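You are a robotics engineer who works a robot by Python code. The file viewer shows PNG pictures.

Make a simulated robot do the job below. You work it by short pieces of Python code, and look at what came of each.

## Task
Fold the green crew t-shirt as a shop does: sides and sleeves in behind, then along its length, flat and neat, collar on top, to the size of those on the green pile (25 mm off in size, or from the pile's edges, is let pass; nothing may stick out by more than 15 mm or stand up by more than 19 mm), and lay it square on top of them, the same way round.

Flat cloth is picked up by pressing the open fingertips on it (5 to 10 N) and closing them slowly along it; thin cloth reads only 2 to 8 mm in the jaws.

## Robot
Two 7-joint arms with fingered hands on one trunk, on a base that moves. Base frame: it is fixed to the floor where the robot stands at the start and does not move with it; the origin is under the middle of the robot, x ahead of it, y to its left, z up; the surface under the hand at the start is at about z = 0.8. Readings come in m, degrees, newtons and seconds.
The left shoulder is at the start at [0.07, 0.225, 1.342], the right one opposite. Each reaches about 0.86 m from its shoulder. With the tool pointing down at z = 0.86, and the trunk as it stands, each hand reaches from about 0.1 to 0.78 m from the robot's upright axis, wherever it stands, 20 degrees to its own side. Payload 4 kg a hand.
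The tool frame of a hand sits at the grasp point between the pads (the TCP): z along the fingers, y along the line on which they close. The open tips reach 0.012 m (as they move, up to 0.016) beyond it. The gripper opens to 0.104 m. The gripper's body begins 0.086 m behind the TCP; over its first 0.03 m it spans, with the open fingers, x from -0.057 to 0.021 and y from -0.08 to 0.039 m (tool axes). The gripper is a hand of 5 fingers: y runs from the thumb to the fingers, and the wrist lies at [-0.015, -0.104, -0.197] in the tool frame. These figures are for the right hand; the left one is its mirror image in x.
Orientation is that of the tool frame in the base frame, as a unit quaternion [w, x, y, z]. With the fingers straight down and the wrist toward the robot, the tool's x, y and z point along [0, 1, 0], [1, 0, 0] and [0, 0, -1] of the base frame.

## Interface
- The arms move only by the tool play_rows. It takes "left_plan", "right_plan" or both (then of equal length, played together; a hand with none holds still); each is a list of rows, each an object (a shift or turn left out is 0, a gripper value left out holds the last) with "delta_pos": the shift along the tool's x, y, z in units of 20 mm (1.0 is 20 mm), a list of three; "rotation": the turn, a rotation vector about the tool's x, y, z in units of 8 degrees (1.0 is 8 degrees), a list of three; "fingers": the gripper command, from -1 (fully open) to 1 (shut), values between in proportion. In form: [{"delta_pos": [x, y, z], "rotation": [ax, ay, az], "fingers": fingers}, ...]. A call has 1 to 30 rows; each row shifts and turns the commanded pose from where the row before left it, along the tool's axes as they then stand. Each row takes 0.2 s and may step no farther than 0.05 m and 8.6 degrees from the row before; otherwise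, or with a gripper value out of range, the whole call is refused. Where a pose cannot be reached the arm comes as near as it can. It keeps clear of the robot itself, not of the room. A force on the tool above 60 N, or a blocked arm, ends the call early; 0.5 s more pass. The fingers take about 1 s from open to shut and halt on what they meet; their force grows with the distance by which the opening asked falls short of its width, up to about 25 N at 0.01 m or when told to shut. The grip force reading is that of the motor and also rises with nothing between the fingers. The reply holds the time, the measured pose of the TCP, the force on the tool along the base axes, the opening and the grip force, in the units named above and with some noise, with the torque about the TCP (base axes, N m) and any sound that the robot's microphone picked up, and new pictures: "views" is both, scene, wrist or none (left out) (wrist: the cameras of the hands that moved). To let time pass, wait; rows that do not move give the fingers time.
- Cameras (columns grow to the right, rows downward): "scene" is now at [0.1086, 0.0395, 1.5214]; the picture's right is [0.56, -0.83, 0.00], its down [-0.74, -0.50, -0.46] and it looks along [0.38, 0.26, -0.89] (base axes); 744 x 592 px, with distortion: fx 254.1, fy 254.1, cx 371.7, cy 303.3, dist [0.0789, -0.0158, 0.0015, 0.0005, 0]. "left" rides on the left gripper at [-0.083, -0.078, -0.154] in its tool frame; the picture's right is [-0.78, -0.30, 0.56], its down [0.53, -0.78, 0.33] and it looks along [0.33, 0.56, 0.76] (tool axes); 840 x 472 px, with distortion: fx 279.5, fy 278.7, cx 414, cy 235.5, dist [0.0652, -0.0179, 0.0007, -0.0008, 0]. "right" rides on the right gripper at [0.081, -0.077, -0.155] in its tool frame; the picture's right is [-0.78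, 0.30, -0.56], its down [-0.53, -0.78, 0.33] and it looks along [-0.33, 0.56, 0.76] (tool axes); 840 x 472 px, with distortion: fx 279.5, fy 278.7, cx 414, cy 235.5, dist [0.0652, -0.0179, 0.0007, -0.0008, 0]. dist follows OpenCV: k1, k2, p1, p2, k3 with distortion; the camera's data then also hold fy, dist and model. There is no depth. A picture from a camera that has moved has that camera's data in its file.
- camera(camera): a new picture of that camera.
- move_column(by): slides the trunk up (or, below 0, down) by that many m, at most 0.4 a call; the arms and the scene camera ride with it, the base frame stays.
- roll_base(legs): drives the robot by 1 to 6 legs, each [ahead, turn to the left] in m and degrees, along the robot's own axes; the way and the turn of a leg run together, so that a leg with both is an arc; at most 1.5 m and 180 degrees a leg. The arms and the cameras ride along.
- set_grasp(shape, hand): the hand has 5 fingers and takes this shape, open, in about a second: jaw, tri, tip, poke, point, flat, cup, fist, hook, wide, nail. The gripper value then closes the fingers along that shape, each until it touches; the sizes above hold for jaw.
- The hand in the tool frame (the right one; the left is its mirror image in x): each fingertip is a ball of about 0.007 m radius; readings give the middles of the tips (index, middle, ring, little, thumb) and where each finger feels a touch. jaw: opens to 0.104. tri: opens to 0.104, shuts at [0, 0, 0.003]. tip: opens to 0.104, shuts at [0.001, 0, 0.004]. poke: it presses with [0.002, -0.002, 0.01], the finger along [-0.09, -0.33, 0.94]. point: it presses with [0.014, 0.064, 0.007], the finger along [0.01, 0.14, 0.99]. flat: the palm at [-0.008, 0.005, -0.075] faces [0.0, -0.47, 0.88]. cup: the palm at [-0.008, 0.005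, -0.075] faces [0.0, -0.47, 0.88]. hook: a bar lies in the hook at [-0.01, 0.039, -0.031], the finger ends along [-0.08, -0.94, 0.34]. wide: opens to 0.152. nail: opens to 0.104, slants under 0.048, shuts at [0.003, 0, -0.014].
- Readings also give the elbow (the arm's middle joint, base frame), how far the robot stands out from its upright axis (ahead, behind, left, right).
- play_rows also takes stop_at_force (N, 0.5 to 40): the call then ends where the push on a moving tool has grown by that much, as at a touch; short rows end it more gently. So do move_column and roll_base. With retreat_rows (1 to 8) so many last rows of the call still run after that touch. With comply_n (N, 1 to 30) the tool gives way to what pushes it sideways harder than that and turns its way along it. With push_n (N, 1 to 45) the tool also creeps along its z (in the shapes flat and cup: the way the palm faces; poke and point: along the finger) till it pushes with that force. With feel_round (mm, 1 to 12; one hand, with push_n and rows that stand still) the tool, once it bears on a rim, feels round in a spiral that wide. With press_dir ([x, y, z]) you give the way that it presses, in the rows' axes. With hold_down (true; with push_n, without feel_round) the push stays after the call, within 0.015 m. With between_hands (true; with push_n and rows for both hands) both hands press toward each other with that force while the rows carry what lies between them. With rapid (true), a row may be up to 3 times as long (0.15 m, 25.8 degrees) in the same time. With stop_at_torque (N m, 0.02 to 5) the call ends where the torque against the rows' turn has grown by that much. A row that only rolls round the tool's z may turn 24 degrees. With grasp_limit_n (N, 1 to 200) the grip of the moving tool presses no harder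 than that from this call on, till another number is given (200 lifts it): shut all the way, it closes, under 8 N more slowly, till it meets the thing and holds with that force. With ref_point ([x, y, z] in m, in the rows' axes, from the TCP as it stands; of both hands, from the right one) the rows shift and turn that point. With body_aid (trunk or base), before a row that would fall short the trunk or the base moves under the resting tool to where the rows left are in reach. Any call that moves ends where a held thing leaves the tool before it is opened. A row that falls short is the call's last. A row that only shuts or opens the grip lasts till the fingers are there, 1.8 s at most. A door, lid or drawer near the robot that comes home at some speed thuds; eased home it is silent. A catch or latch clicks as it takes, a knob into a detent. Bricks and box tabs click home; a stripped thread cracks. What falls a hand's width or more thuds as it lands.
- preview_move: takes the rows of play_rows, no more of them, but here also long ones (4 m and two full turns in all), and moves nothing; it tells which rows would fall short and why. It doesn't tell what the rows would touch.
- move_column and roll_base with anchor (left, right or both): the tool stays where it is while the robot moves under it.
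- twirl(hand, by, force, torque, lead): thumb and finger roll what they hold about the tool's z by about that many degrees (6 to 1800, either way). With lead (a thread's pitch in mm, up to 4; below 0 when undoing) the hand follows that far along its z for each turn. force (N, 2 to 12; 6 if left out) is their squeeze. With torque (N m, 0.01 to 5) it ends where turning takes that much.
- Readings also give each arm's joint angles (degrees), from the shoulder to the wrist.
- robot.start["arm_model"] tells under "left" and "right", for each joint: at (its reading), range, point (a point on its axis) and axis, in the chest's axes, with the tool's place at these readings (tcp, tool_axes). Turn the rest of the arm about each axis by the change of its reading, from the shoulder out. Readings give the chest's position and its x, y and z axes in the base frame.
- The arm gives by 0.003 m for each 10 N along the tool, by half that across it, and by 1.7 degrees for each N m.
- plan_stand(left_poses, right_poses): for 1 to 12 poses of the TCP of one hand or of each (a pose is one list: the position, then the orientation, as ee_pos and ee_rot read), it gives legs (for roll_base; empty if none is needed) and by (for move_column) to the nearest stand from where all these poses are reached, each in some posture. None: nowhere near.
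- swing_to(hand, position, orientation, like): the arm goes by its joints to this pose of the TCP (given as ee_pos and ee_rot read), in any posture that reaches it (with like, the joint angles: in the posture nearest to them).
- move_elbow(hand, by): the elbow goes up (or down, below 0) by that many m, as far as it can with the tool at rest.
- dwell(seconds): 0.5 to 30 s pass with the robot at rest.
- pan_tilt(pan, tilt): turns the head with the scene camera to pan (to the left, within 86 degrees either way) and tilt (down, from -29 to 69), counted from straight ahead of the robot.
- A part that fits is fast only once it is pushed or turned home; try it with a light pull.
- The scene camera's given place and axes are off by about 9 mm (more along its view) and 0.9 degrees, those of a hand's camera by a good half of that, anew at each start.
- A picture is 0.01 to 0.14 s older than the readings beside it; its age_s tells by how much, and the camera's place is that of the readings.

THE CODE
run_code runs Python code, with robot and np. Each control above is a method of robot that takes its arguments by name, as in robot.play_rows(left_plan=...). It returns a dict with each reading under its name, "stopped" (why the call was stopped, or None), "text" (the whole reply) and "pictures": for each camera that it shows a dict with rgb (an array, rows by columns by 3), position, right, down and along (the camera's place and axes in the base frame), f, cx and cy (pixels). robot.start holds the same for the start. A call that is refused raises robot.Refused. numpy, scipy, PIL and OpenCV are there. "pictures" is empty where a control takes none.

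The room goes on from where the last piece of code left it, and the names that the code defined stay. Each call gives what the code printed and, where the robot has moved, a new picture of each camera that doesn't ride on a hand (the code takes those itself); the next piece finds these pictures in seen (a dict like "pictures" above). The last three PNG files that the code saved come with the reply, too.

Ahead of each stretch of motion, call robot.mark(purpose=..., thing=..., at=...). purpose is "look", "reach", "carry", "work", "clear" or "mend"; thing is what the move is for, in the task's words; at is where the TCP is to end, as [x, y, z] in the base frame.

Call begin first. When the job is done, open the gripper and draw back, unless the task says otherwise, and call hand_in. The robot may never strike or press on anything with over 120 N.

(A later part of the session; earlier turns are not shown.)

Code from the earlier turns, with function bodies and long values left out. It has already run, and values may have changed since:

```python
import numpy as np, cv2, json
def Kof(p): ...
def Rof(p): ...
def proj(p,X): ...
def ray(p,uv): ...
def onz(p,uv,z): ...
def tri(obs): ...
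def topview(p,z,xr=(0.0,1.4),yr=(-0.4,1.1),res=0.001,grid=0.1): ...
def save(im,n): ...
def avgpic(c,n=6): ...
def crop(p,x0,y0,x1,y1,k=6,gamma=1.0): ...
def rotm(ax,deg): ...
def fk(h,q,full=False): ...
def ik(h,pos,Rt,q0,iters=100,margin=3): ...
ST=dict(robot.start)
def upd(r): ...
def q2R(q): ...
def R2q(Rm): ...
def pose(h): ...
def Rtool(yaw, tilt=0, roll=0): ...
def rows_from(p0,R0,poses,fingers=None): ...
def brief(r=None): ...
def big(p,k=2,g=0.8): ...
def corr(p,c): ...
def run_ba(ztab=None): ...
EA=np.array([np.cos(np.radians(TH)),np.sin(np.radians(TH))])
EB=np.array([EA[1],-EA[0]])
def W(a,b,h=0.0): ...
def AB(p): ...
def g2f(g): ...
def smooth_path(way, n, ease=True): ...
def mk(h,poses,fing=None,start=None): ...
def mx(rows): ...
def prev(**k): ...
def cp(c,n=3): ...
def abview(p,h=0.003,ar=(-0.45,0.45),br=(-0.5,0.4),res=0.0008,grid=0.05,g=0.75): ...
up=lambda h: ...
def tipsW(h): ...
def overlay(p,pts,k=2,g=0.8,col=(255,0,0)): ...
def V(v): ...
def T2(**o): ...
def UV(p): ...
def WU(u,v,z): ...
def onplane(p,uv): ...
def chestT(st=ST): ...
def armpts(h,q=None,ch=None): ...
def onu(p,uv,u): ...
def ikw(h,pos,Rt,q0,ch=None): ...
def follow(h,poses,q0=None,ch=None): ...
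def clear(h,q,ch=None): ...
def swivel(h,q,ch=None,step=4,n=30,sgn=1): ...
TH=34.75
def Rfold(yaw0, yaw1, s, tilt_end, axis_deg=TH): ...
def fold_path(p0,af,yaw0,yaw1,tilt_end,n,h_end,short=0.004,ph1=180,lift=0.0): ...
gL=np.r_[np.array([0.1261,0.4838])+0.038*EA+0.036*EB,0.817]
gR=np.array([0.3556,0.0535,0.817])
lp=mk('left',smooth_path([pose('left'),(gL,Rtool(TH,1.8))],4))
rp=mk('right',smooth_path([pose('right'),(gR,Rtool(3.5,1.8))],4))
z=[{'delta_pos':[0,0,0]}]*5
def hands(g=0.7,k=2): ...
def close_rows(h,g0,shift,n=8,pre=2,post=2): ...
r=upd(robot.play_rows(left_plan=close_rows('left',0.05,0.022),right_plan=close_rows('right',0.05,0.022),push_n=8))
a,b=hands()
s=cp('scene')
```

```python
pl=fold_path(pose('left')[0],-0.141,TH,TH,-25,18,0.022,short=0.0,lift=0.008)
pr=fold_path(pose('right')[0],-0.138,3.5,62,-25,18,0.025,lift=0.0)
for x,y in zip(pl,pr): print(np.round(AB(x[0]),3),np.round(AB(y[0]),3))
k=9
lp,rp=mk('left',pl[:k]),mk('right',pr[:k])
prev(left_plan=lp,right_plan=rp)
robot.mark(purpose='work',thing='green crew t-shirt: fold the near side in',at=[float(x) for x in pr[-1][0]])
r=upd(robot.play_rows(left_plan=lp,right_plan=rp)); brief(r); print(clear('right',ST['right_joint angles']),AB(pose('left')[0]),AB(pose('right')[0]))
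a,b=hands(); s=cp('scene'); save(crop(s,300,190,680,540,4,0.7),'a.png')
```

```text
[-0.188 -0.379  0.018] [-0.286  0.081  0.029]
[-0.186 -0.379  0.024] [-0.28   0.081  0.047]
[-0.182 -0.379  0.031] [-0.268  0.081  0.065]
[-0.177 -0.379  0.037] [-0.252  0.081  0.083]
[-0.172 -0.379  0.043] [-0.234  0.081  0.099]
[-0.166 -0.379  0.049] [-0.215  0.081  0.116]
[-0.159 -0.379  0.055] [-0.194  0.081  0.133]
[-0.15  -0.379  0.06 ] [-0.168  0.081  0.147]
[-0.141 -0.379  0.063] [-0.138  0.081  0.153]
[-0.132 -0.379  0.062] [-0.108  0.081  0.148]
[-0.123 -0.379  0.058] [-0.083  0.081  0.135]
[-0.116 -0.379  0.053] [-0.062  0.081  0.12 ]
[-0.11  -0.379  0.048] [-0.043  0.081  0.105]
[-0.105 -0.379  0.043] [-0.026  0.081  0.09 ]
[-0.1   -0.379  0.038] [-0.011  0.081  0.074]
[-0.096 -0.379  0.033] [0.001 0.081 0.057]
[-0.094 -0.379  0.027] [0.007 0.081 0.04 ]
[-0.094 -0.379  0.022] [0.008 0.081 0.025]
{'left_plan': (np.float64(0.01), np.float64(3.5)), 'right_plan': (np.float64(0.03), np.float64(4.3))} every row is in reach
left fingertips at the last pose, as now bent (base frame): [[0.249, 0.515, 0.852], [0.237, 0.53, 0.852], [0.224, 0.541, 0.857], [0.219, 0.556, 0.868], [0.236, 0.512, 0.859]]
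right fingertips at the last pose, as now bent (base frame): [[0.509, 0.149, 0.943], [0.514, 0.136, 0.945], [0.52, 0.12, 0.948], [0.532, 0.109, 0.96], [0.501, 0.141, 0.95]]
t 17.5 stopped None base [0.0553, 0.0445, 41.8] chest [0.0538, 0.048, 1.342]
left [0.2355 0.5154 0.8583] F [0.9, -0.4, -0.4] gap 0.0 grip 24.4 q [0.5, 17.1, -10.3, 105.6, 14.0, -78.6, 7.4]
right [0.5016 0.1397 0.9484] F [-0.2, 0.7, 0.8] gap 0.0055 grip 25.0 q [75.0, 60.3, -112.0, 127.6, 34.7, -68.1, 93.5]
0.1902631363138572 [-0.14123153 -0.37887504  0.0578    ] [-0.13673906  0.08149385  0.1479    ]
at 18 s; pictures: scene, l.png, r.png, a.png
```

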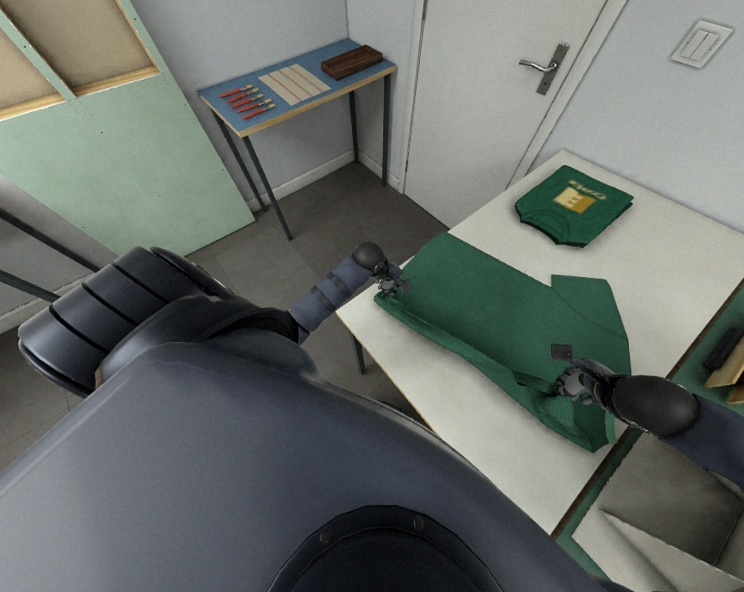

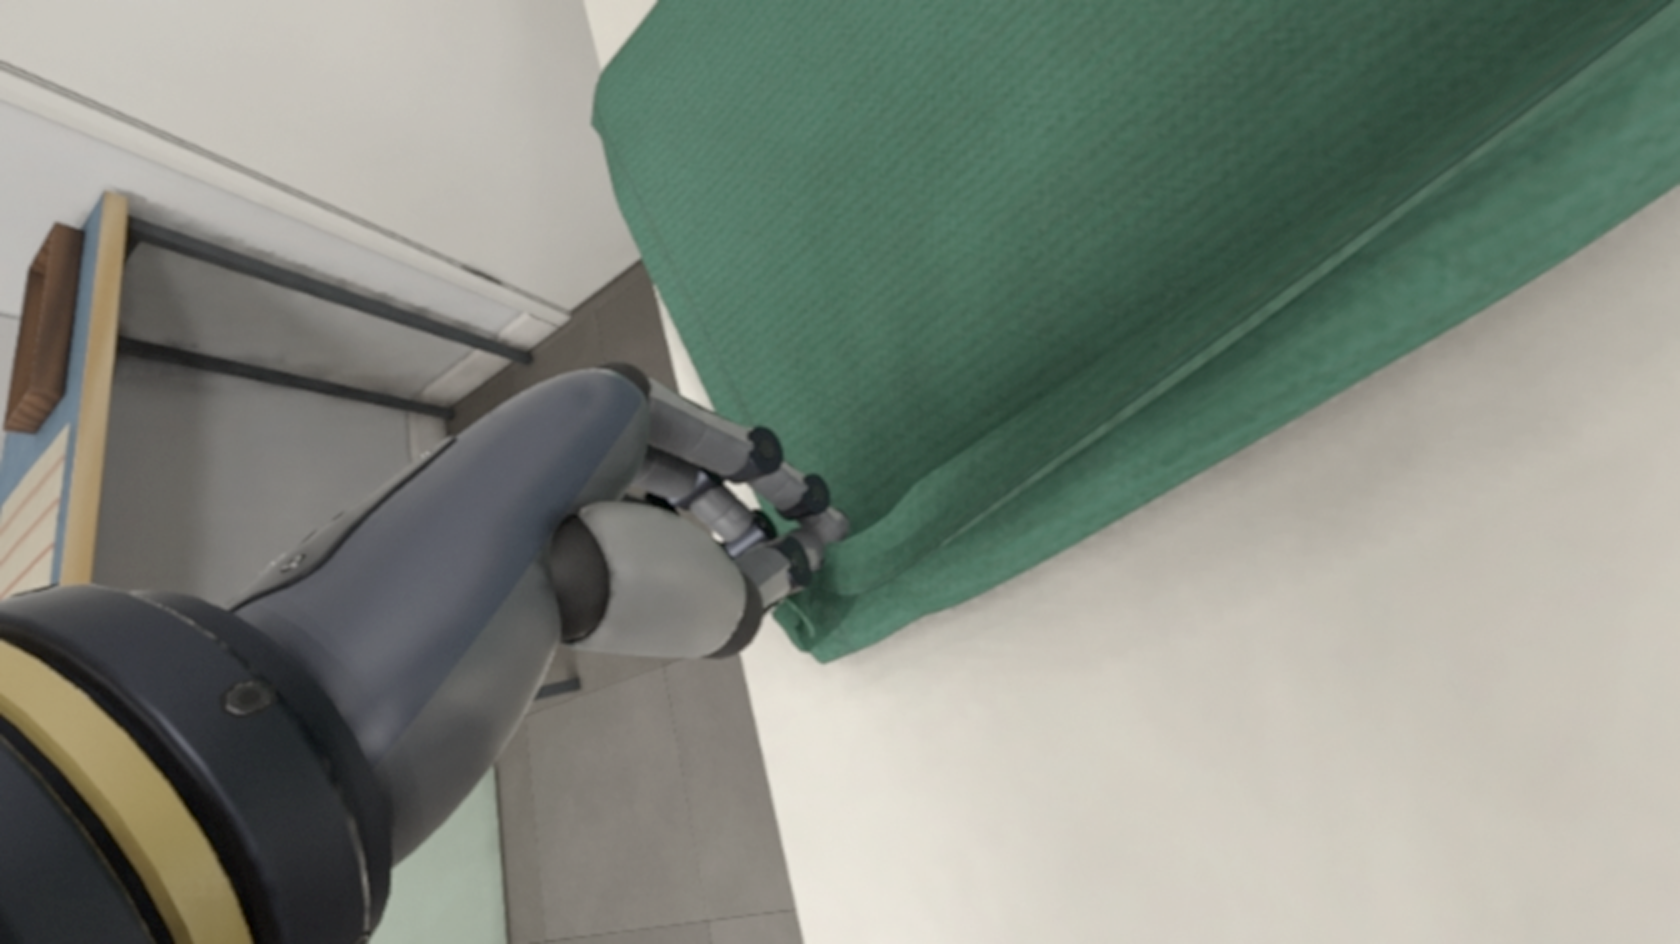

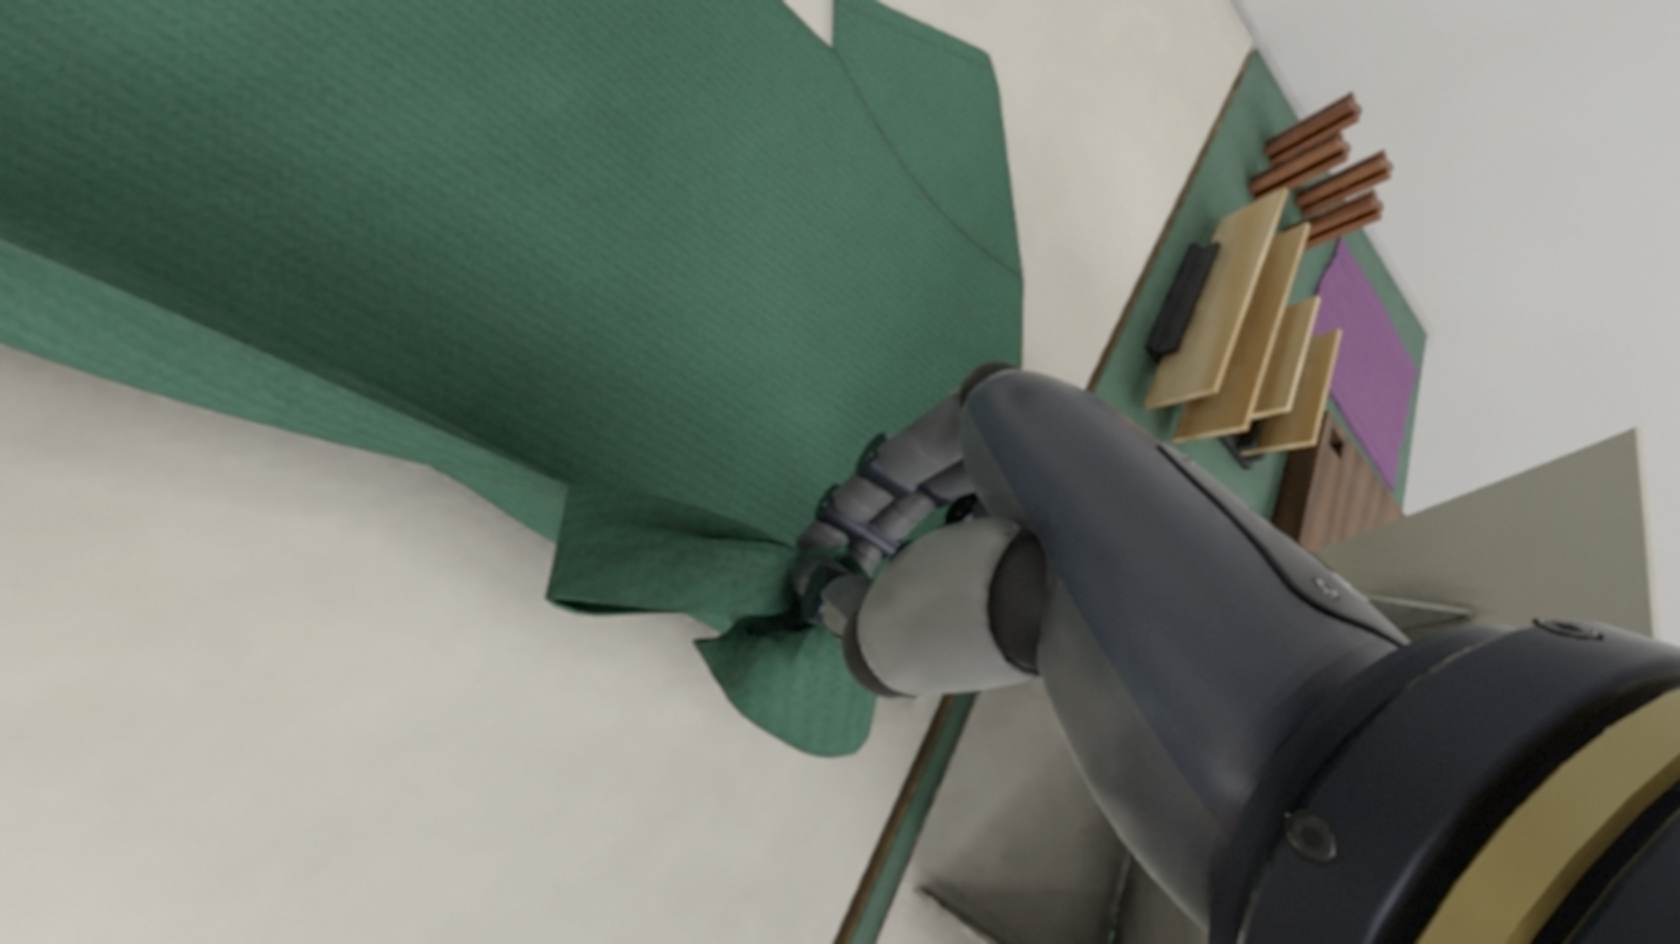

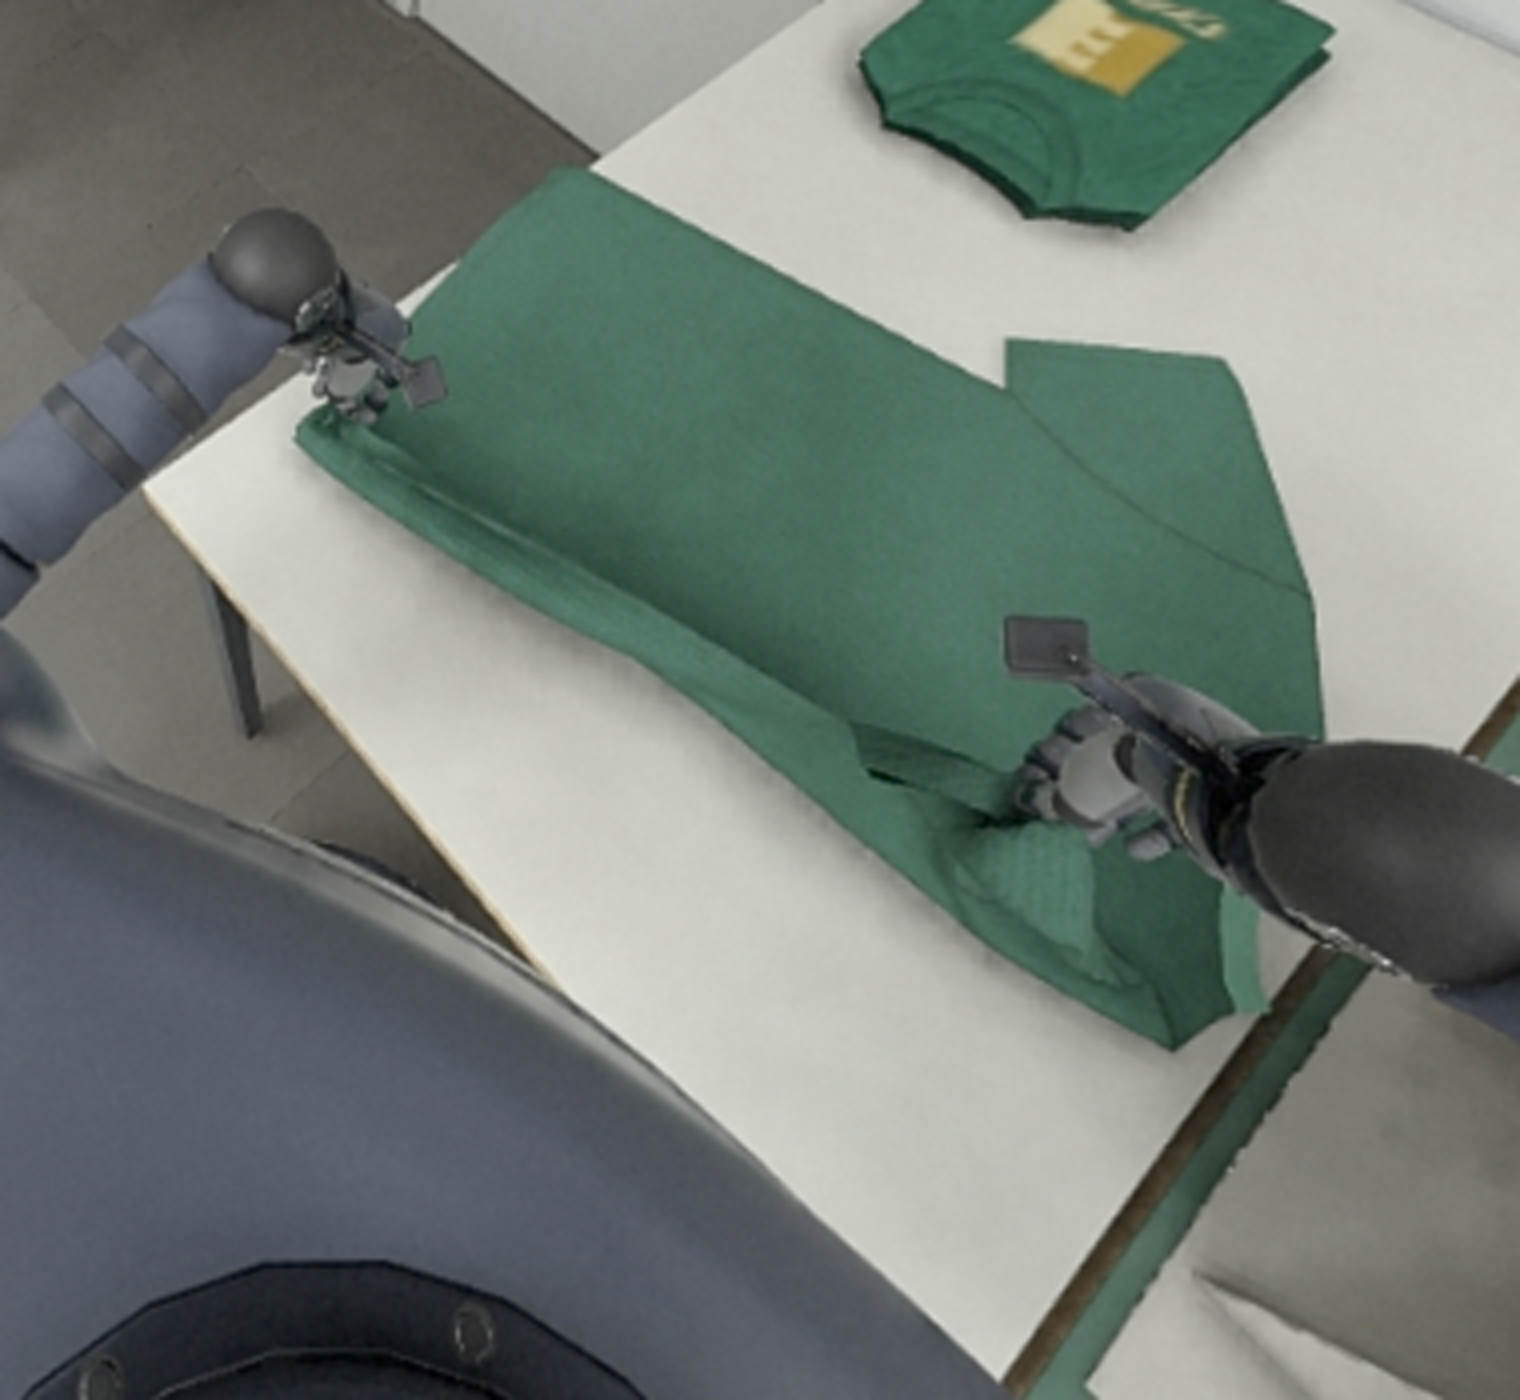

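```python
s=cp('scene',8); a=cp('left',6)
save(crop(s,360,270,440,340,14,0.6),'a.png'); save(crop(a,350,210,530,350,7,0.6),'l.png')
save(abview(a,0.003,(-0.3,0.0),(-0.48,-0.1),0.0004,0.025,0.6),'b.png')
print(ST['left_fingertips'])
```

```text
[[-0.0144, 0.0091, 0.0057], [0.0112, 0.0028, 0.0019], [0.0272, 0.0017, 0.0], [0.0418, 0.0035, -0.0127], [-0.0045, 0.0045, -0.0014]]
at 18 s; pictures: a.png, l.png, b.png
```

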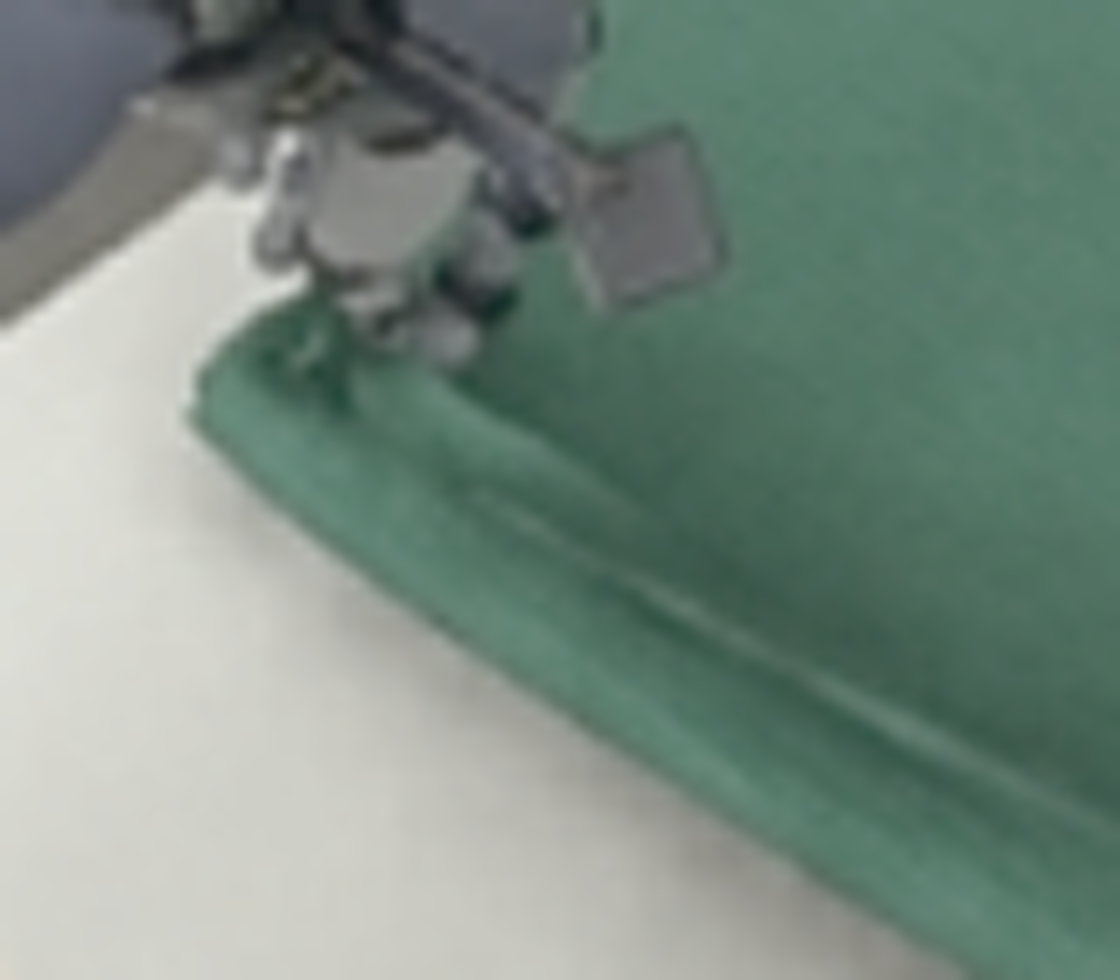

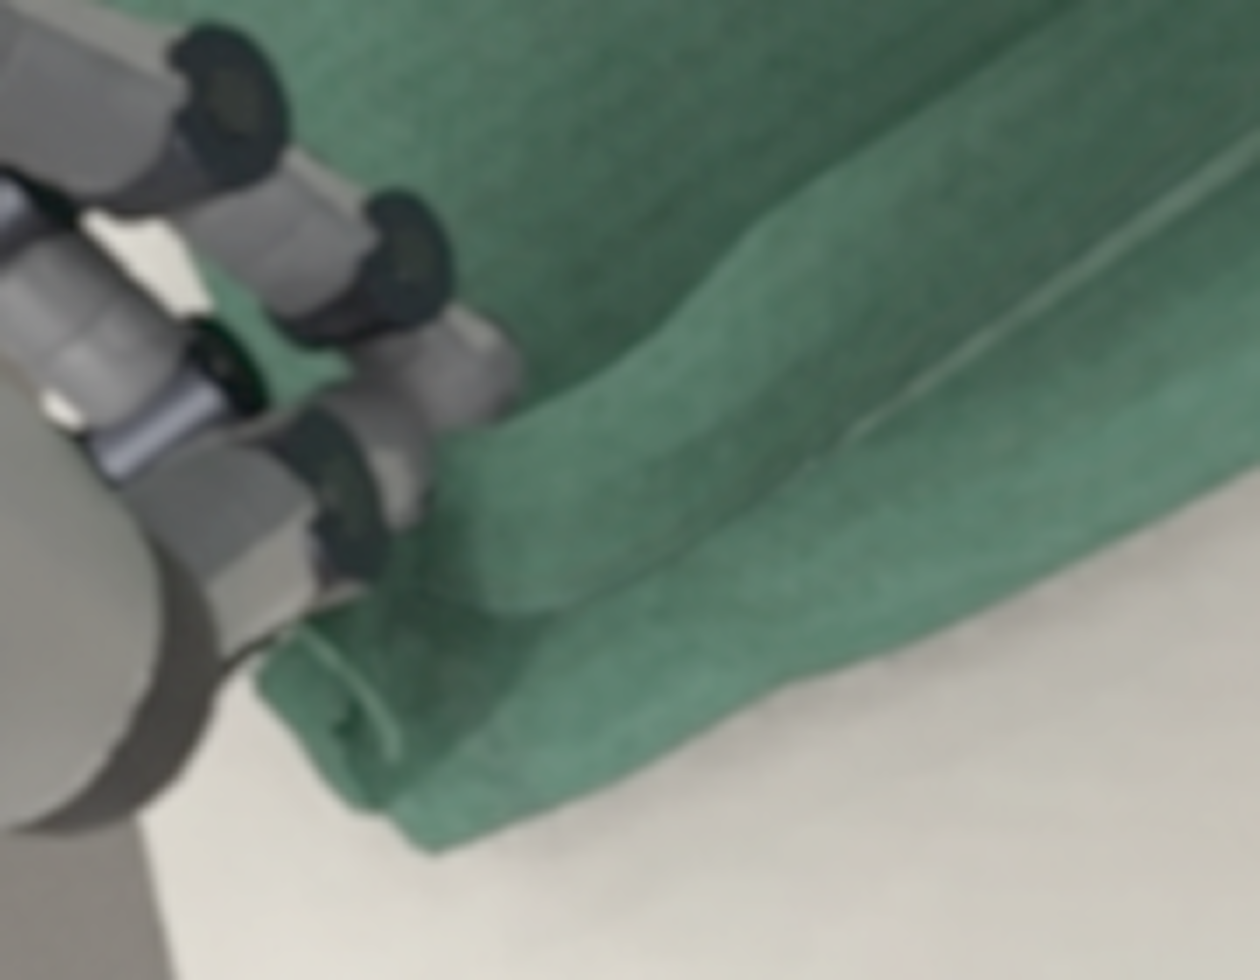

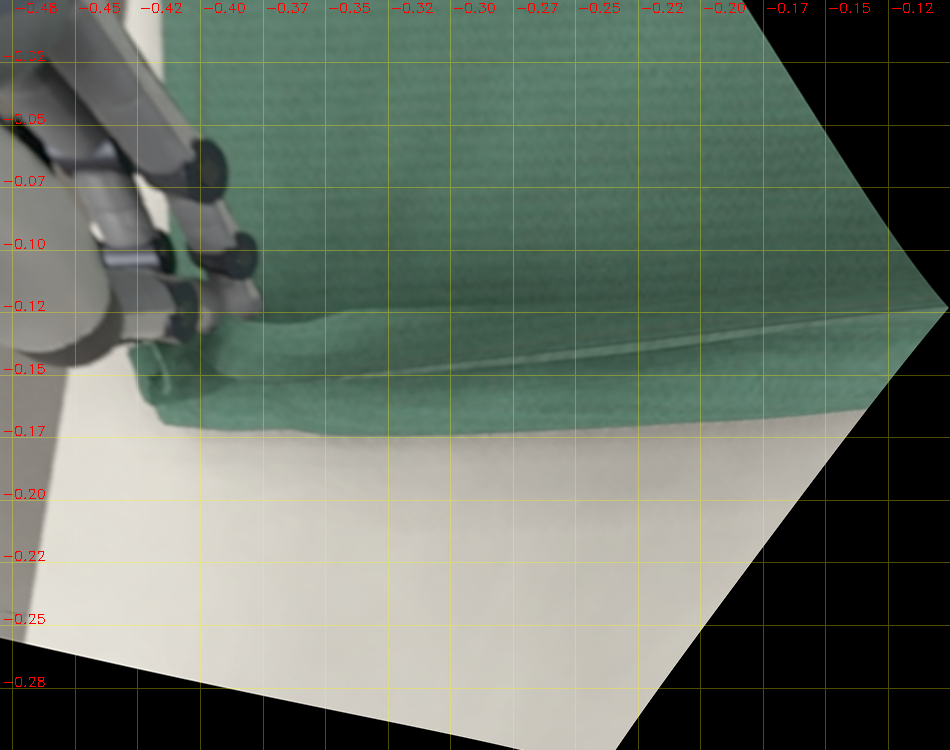

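```python
for nm,us,ul in(('corner',(382.5,294.6),(402.9,311.4)),('outer',(373.6,299.3),(412.1,332.1)),('kink',(385,297.5),(421.4,297.1)),('ridge',(398.5,302),(459,241))):
    x,e=tri([(s,np.array(us)-0.5),(a,np.array(ul)-0.5)]); print(nm,np.round(AB(x),3),e)
print(np.round(AB(tipsW('left')),3))
print(proj(s,tipsW('left')))
b=cp('right',4); save(abview(s),'a.png')
```

```text
corner [-0.161 -0.377  0.071] [array([0.1, 0.8]), array([-4. , -0.7])]
outer [-0.17  -0.406  0.021] [array([0.2, 0.7]), array([-2.9, -0.2])]
kink [-0.157 -0.37   0.054] [array([0.3, 0.8]), array([-4.1, -0. ])]
ridge [-0.139 -0.33   0.053] [array([0.6, 0.3]), array([-2.5,  2.3])]
[[-0.134 -0.365  0.05 ]
 [-0.139 -0.39   0.055]
 [-0.14  -0.406  0.058]
 [-0.135 -0.421  0.07 ]
 [-0.137 -0.374  0.058]]
[[390.91412915 294.67741655]
 [383.53183635 290.37092869]
 [379.48157077 287.31554695]
 [376.88659719 281.7545406 ]
 [387.95896252 292.22656991]]
at 18 s; pictures: a.png
```

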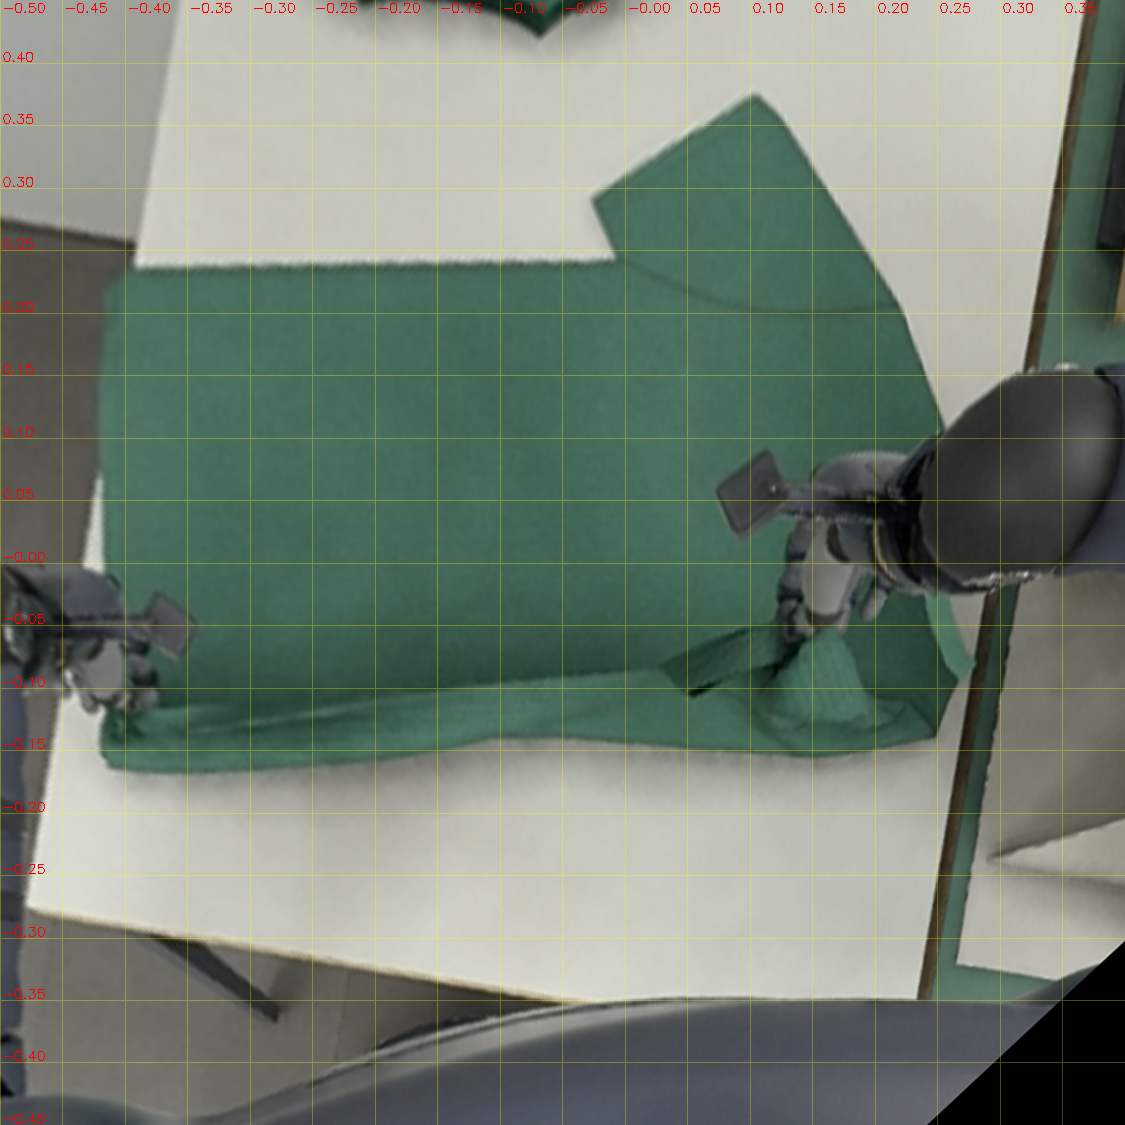

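```python
pl2=smooth_path([pose('left'),(W(-0.115,-0.381,0.062),Rfold(TH,TH,0.65,-25)),(W(-0.088,-0.382,0.048),Rfold(TH,TH,0.85,-25))],7)
pr2=smooth_path([pose('right'),pr[9],pr[11],pr[13],pr[14]],7)
robot.mark(purpose='work',thing='green crew t-shirt: fold the near side in',at=[float(x) for x in pr[-1][0]])
r=upd(robot.play_rows(left_plan=mk('left',pl2),right_plan=mk('right',pr2))); brief(r); print(clear('right',ST['right_joint angles']),AB(pose('left')[0]),AB(pose('right')[0]))
a,b=hands(); s=cp('scene'); save(abview(s),'a.png')
```

```text
t 20.0 stopped None base [0.0553, 0.0444, 41.8] chest [0.0537, 0.0479, 1.3429]
left [0.2779 0.5478 0.8482] F [0.8, 0.1, 1.3] gap 0.0 grip 24.6 q [15.1, 14.1, -13.0, 87.7, 15.6, -83.5, 5.2]
right [0.6056 0.2124 0.8742] F [-1.2, 1.7, -0.4] gap 0.0053 grip 25.3 q [74.1, 46.1, -112.2, 83.6, 77.3, -38.0, 34.6]
0.17272545245063098 [-0.08792581 -0.38132854  0.0477    ] [-0.00984902  0.08103979  0.0737    ]
at 20 s; pictures: scene, l.png, r.png, a.png
```

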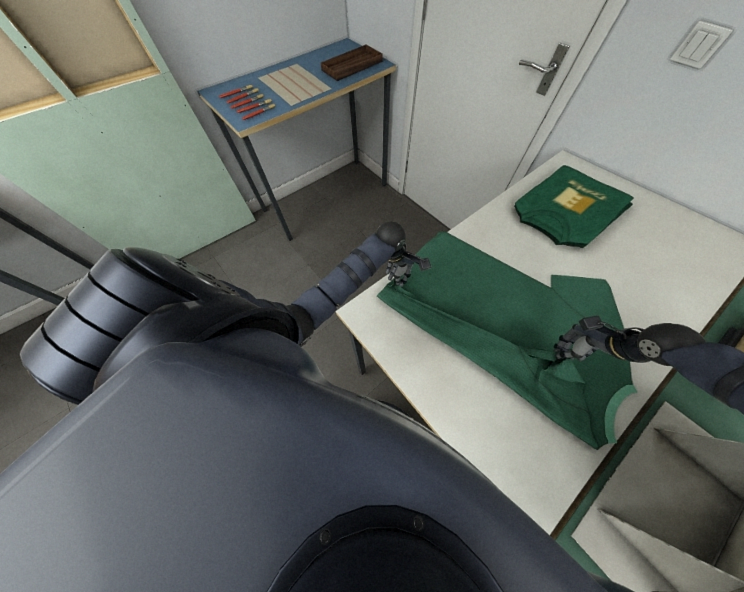

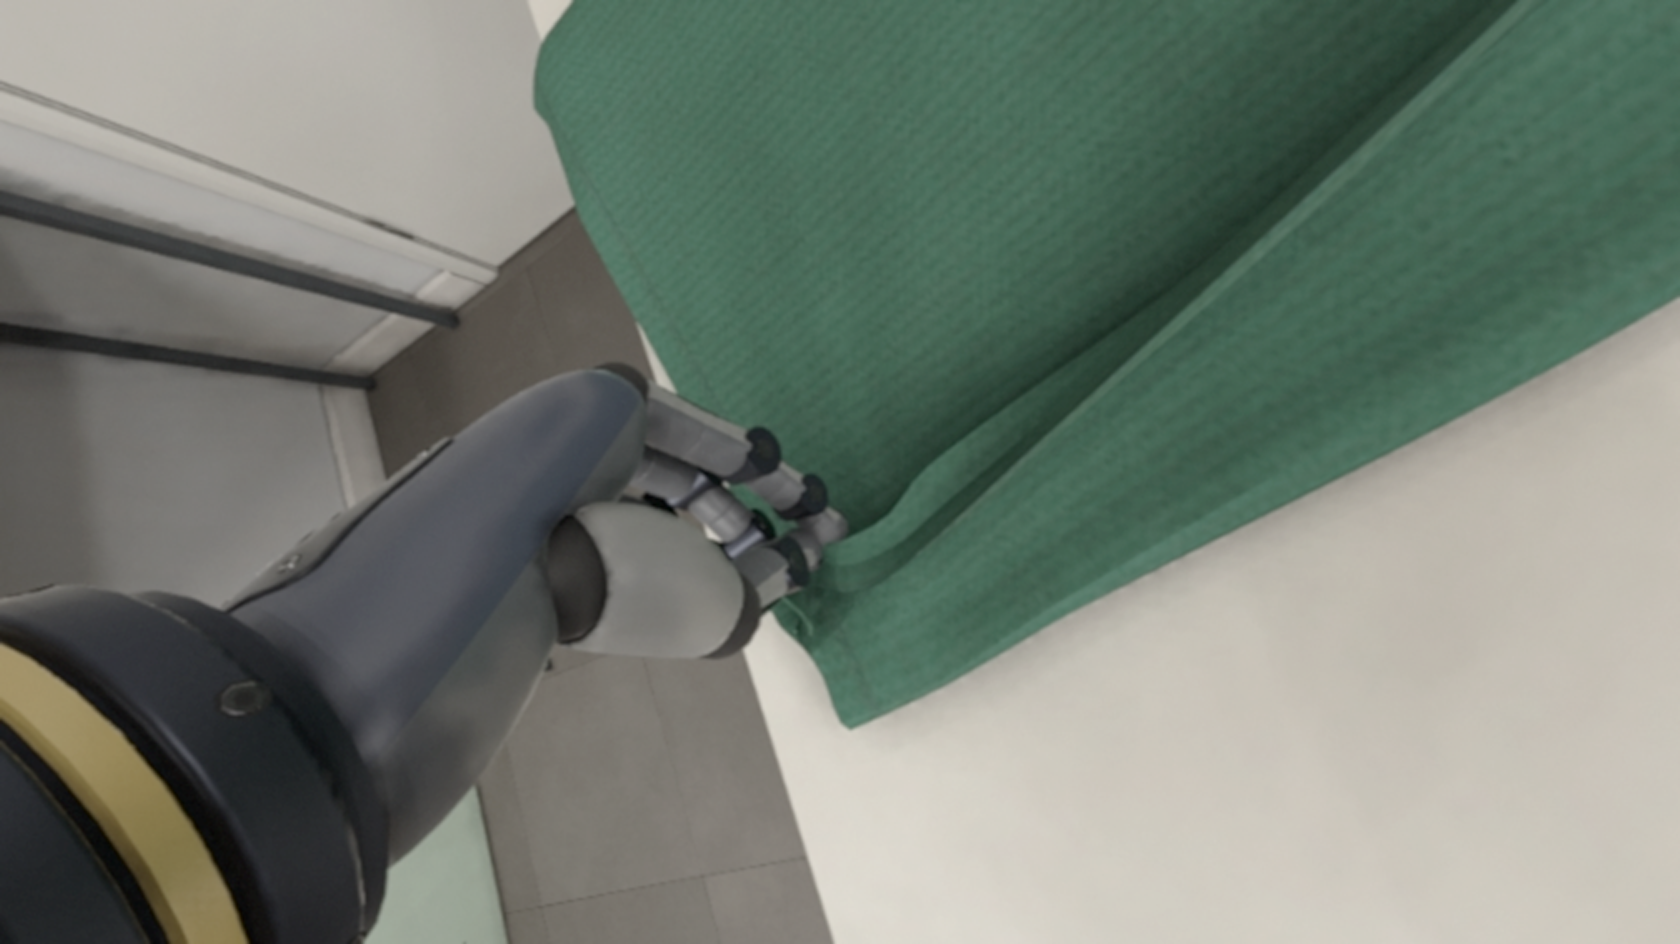

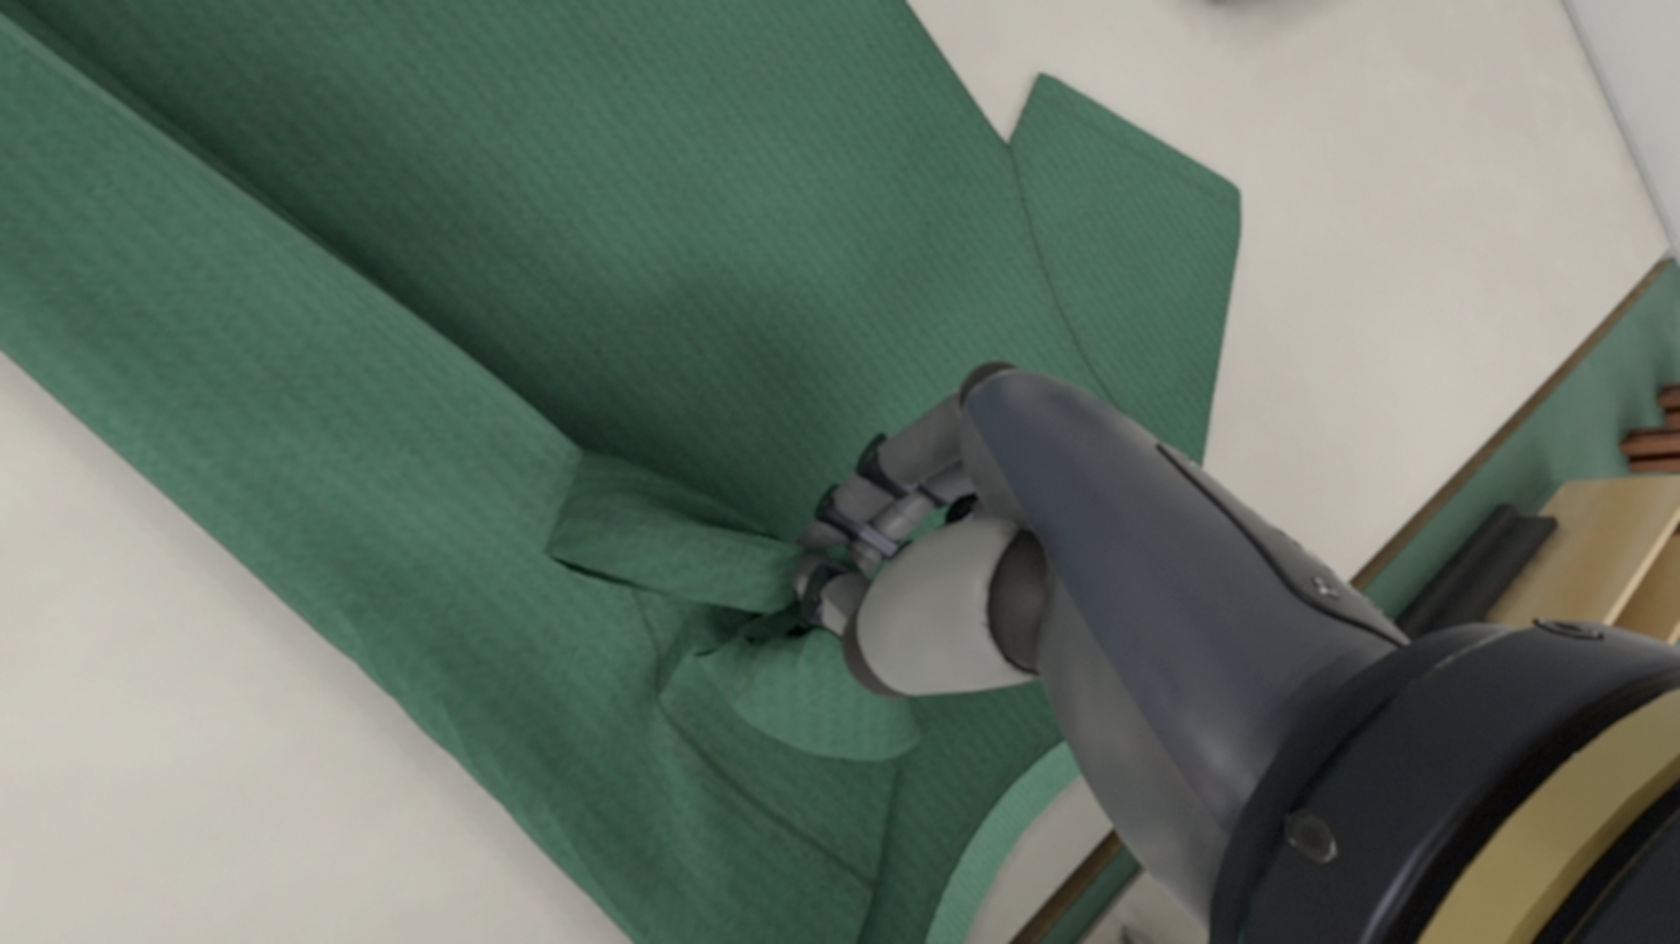

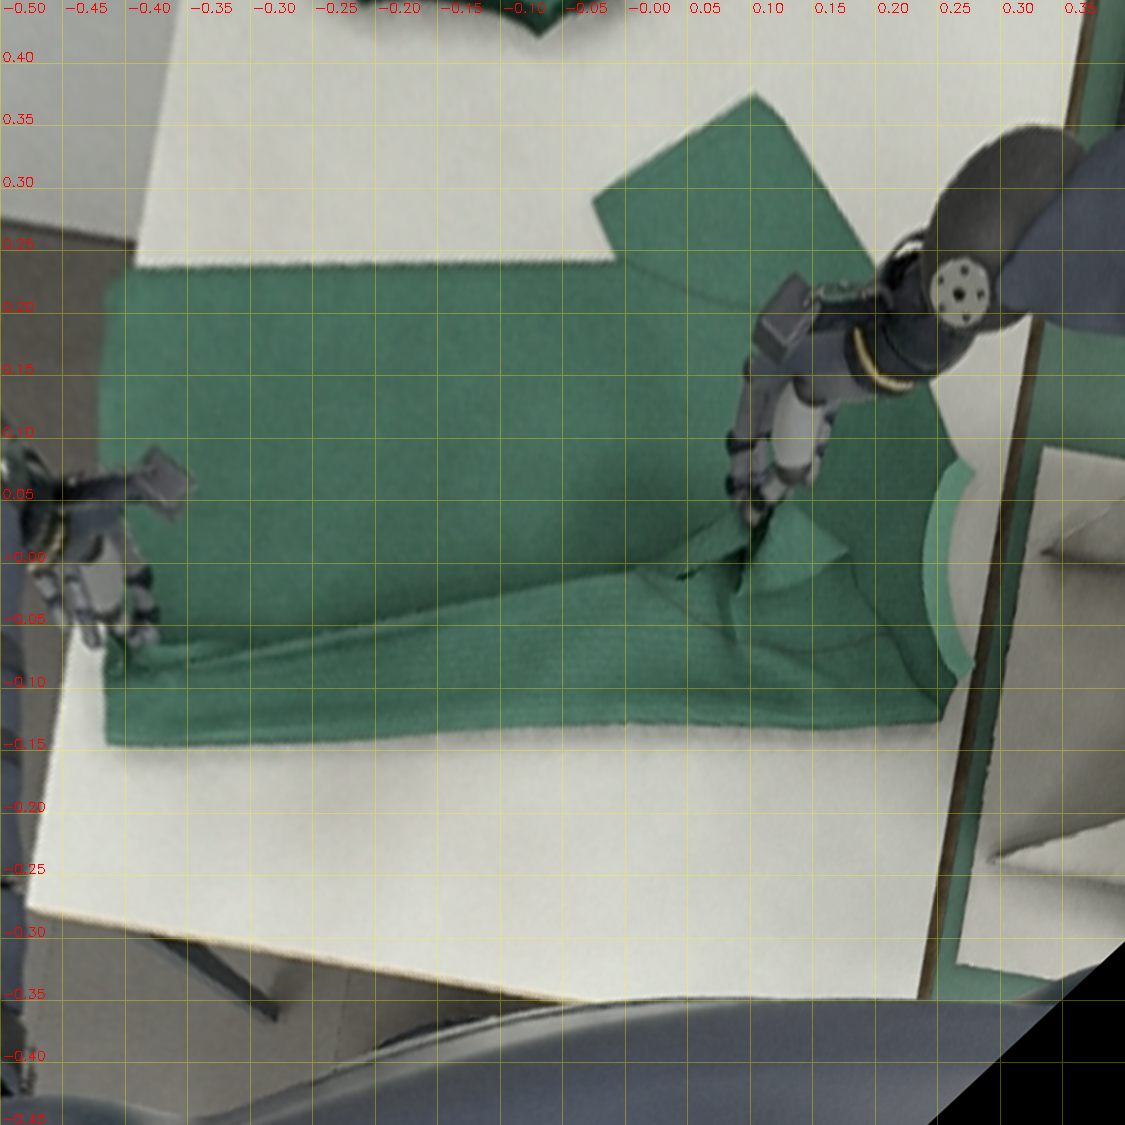

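```python
pl2=smooth_path([pose('left'),(W(-0.056,-0.382,0.037),Rfold(TH,TH,1,-50))],6)
pr2=smooth_path([pose('right'),(W(0.006,0.081,0.045),Rfold(3.5,58,1,-48))],6)
lp,rp=mk('left',pl2),mk('right',pr2)
prev(left_plan=lp,right_plan=rp)
r=upd(robot.play_rows(left_plan=lp,right_plan=rp)); brief(r); print(clear('right',ST['right_joint angles']),AB(pose('left')[0]),AB(pose('right')[0]))
a,b=hands(); s=cp('scene'); save(abview(s,0.01),'a.png')
```

```text
{'left_plan': (np.float64(0.007), np.float64(5.9)), 'right_plan': (np.float64(0.007), np.float64(5.4))} every row is in reach
left fingertips at the last pose, as now bent (base frame): [[0.313, 0.557, 0.827], [0.298, 0.576, 0.834], [0.289, 0.59, 0.836], [0.289, 0.608, 0.842], [0.309, 0.566, 0.836]]
right fingertips at the last pose, as now bent (base frame): [[0.616, 0.23, 0.836], [0.626, 0.218, 0.835], [0.639, 0.207, 0.834], [0.659, 0.204, 0.838], [0.618, 0.222, 0.847]]
t 22.8 stopped None base [0.0553, 0.0444, 41.8] chest [0.0539, 0.048, 1.3421]
left [0.3034 0.5667 0.8369] F [1.5, 1.3, 1.9] gap 0.0 grip 25.2 q [45.8, 6.3, -21.5, 34.6, 20.0, -91.0, -0.3]
right [0.6181 0.2208 0.8458] F [0.0, 1.2, -0.9] gap 0.0055 grip 24.6 q [64.2, 22.8, -100.6, 31.1, 113.0, -69.1, -8.9]
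0.1982185899230384 [-0.05620087 -0.38232275  0.0364    ] [0.00520954 0.08126291 0.0453    ]
at 23 s; pictures: scene, l.png, r.png, a.png
```

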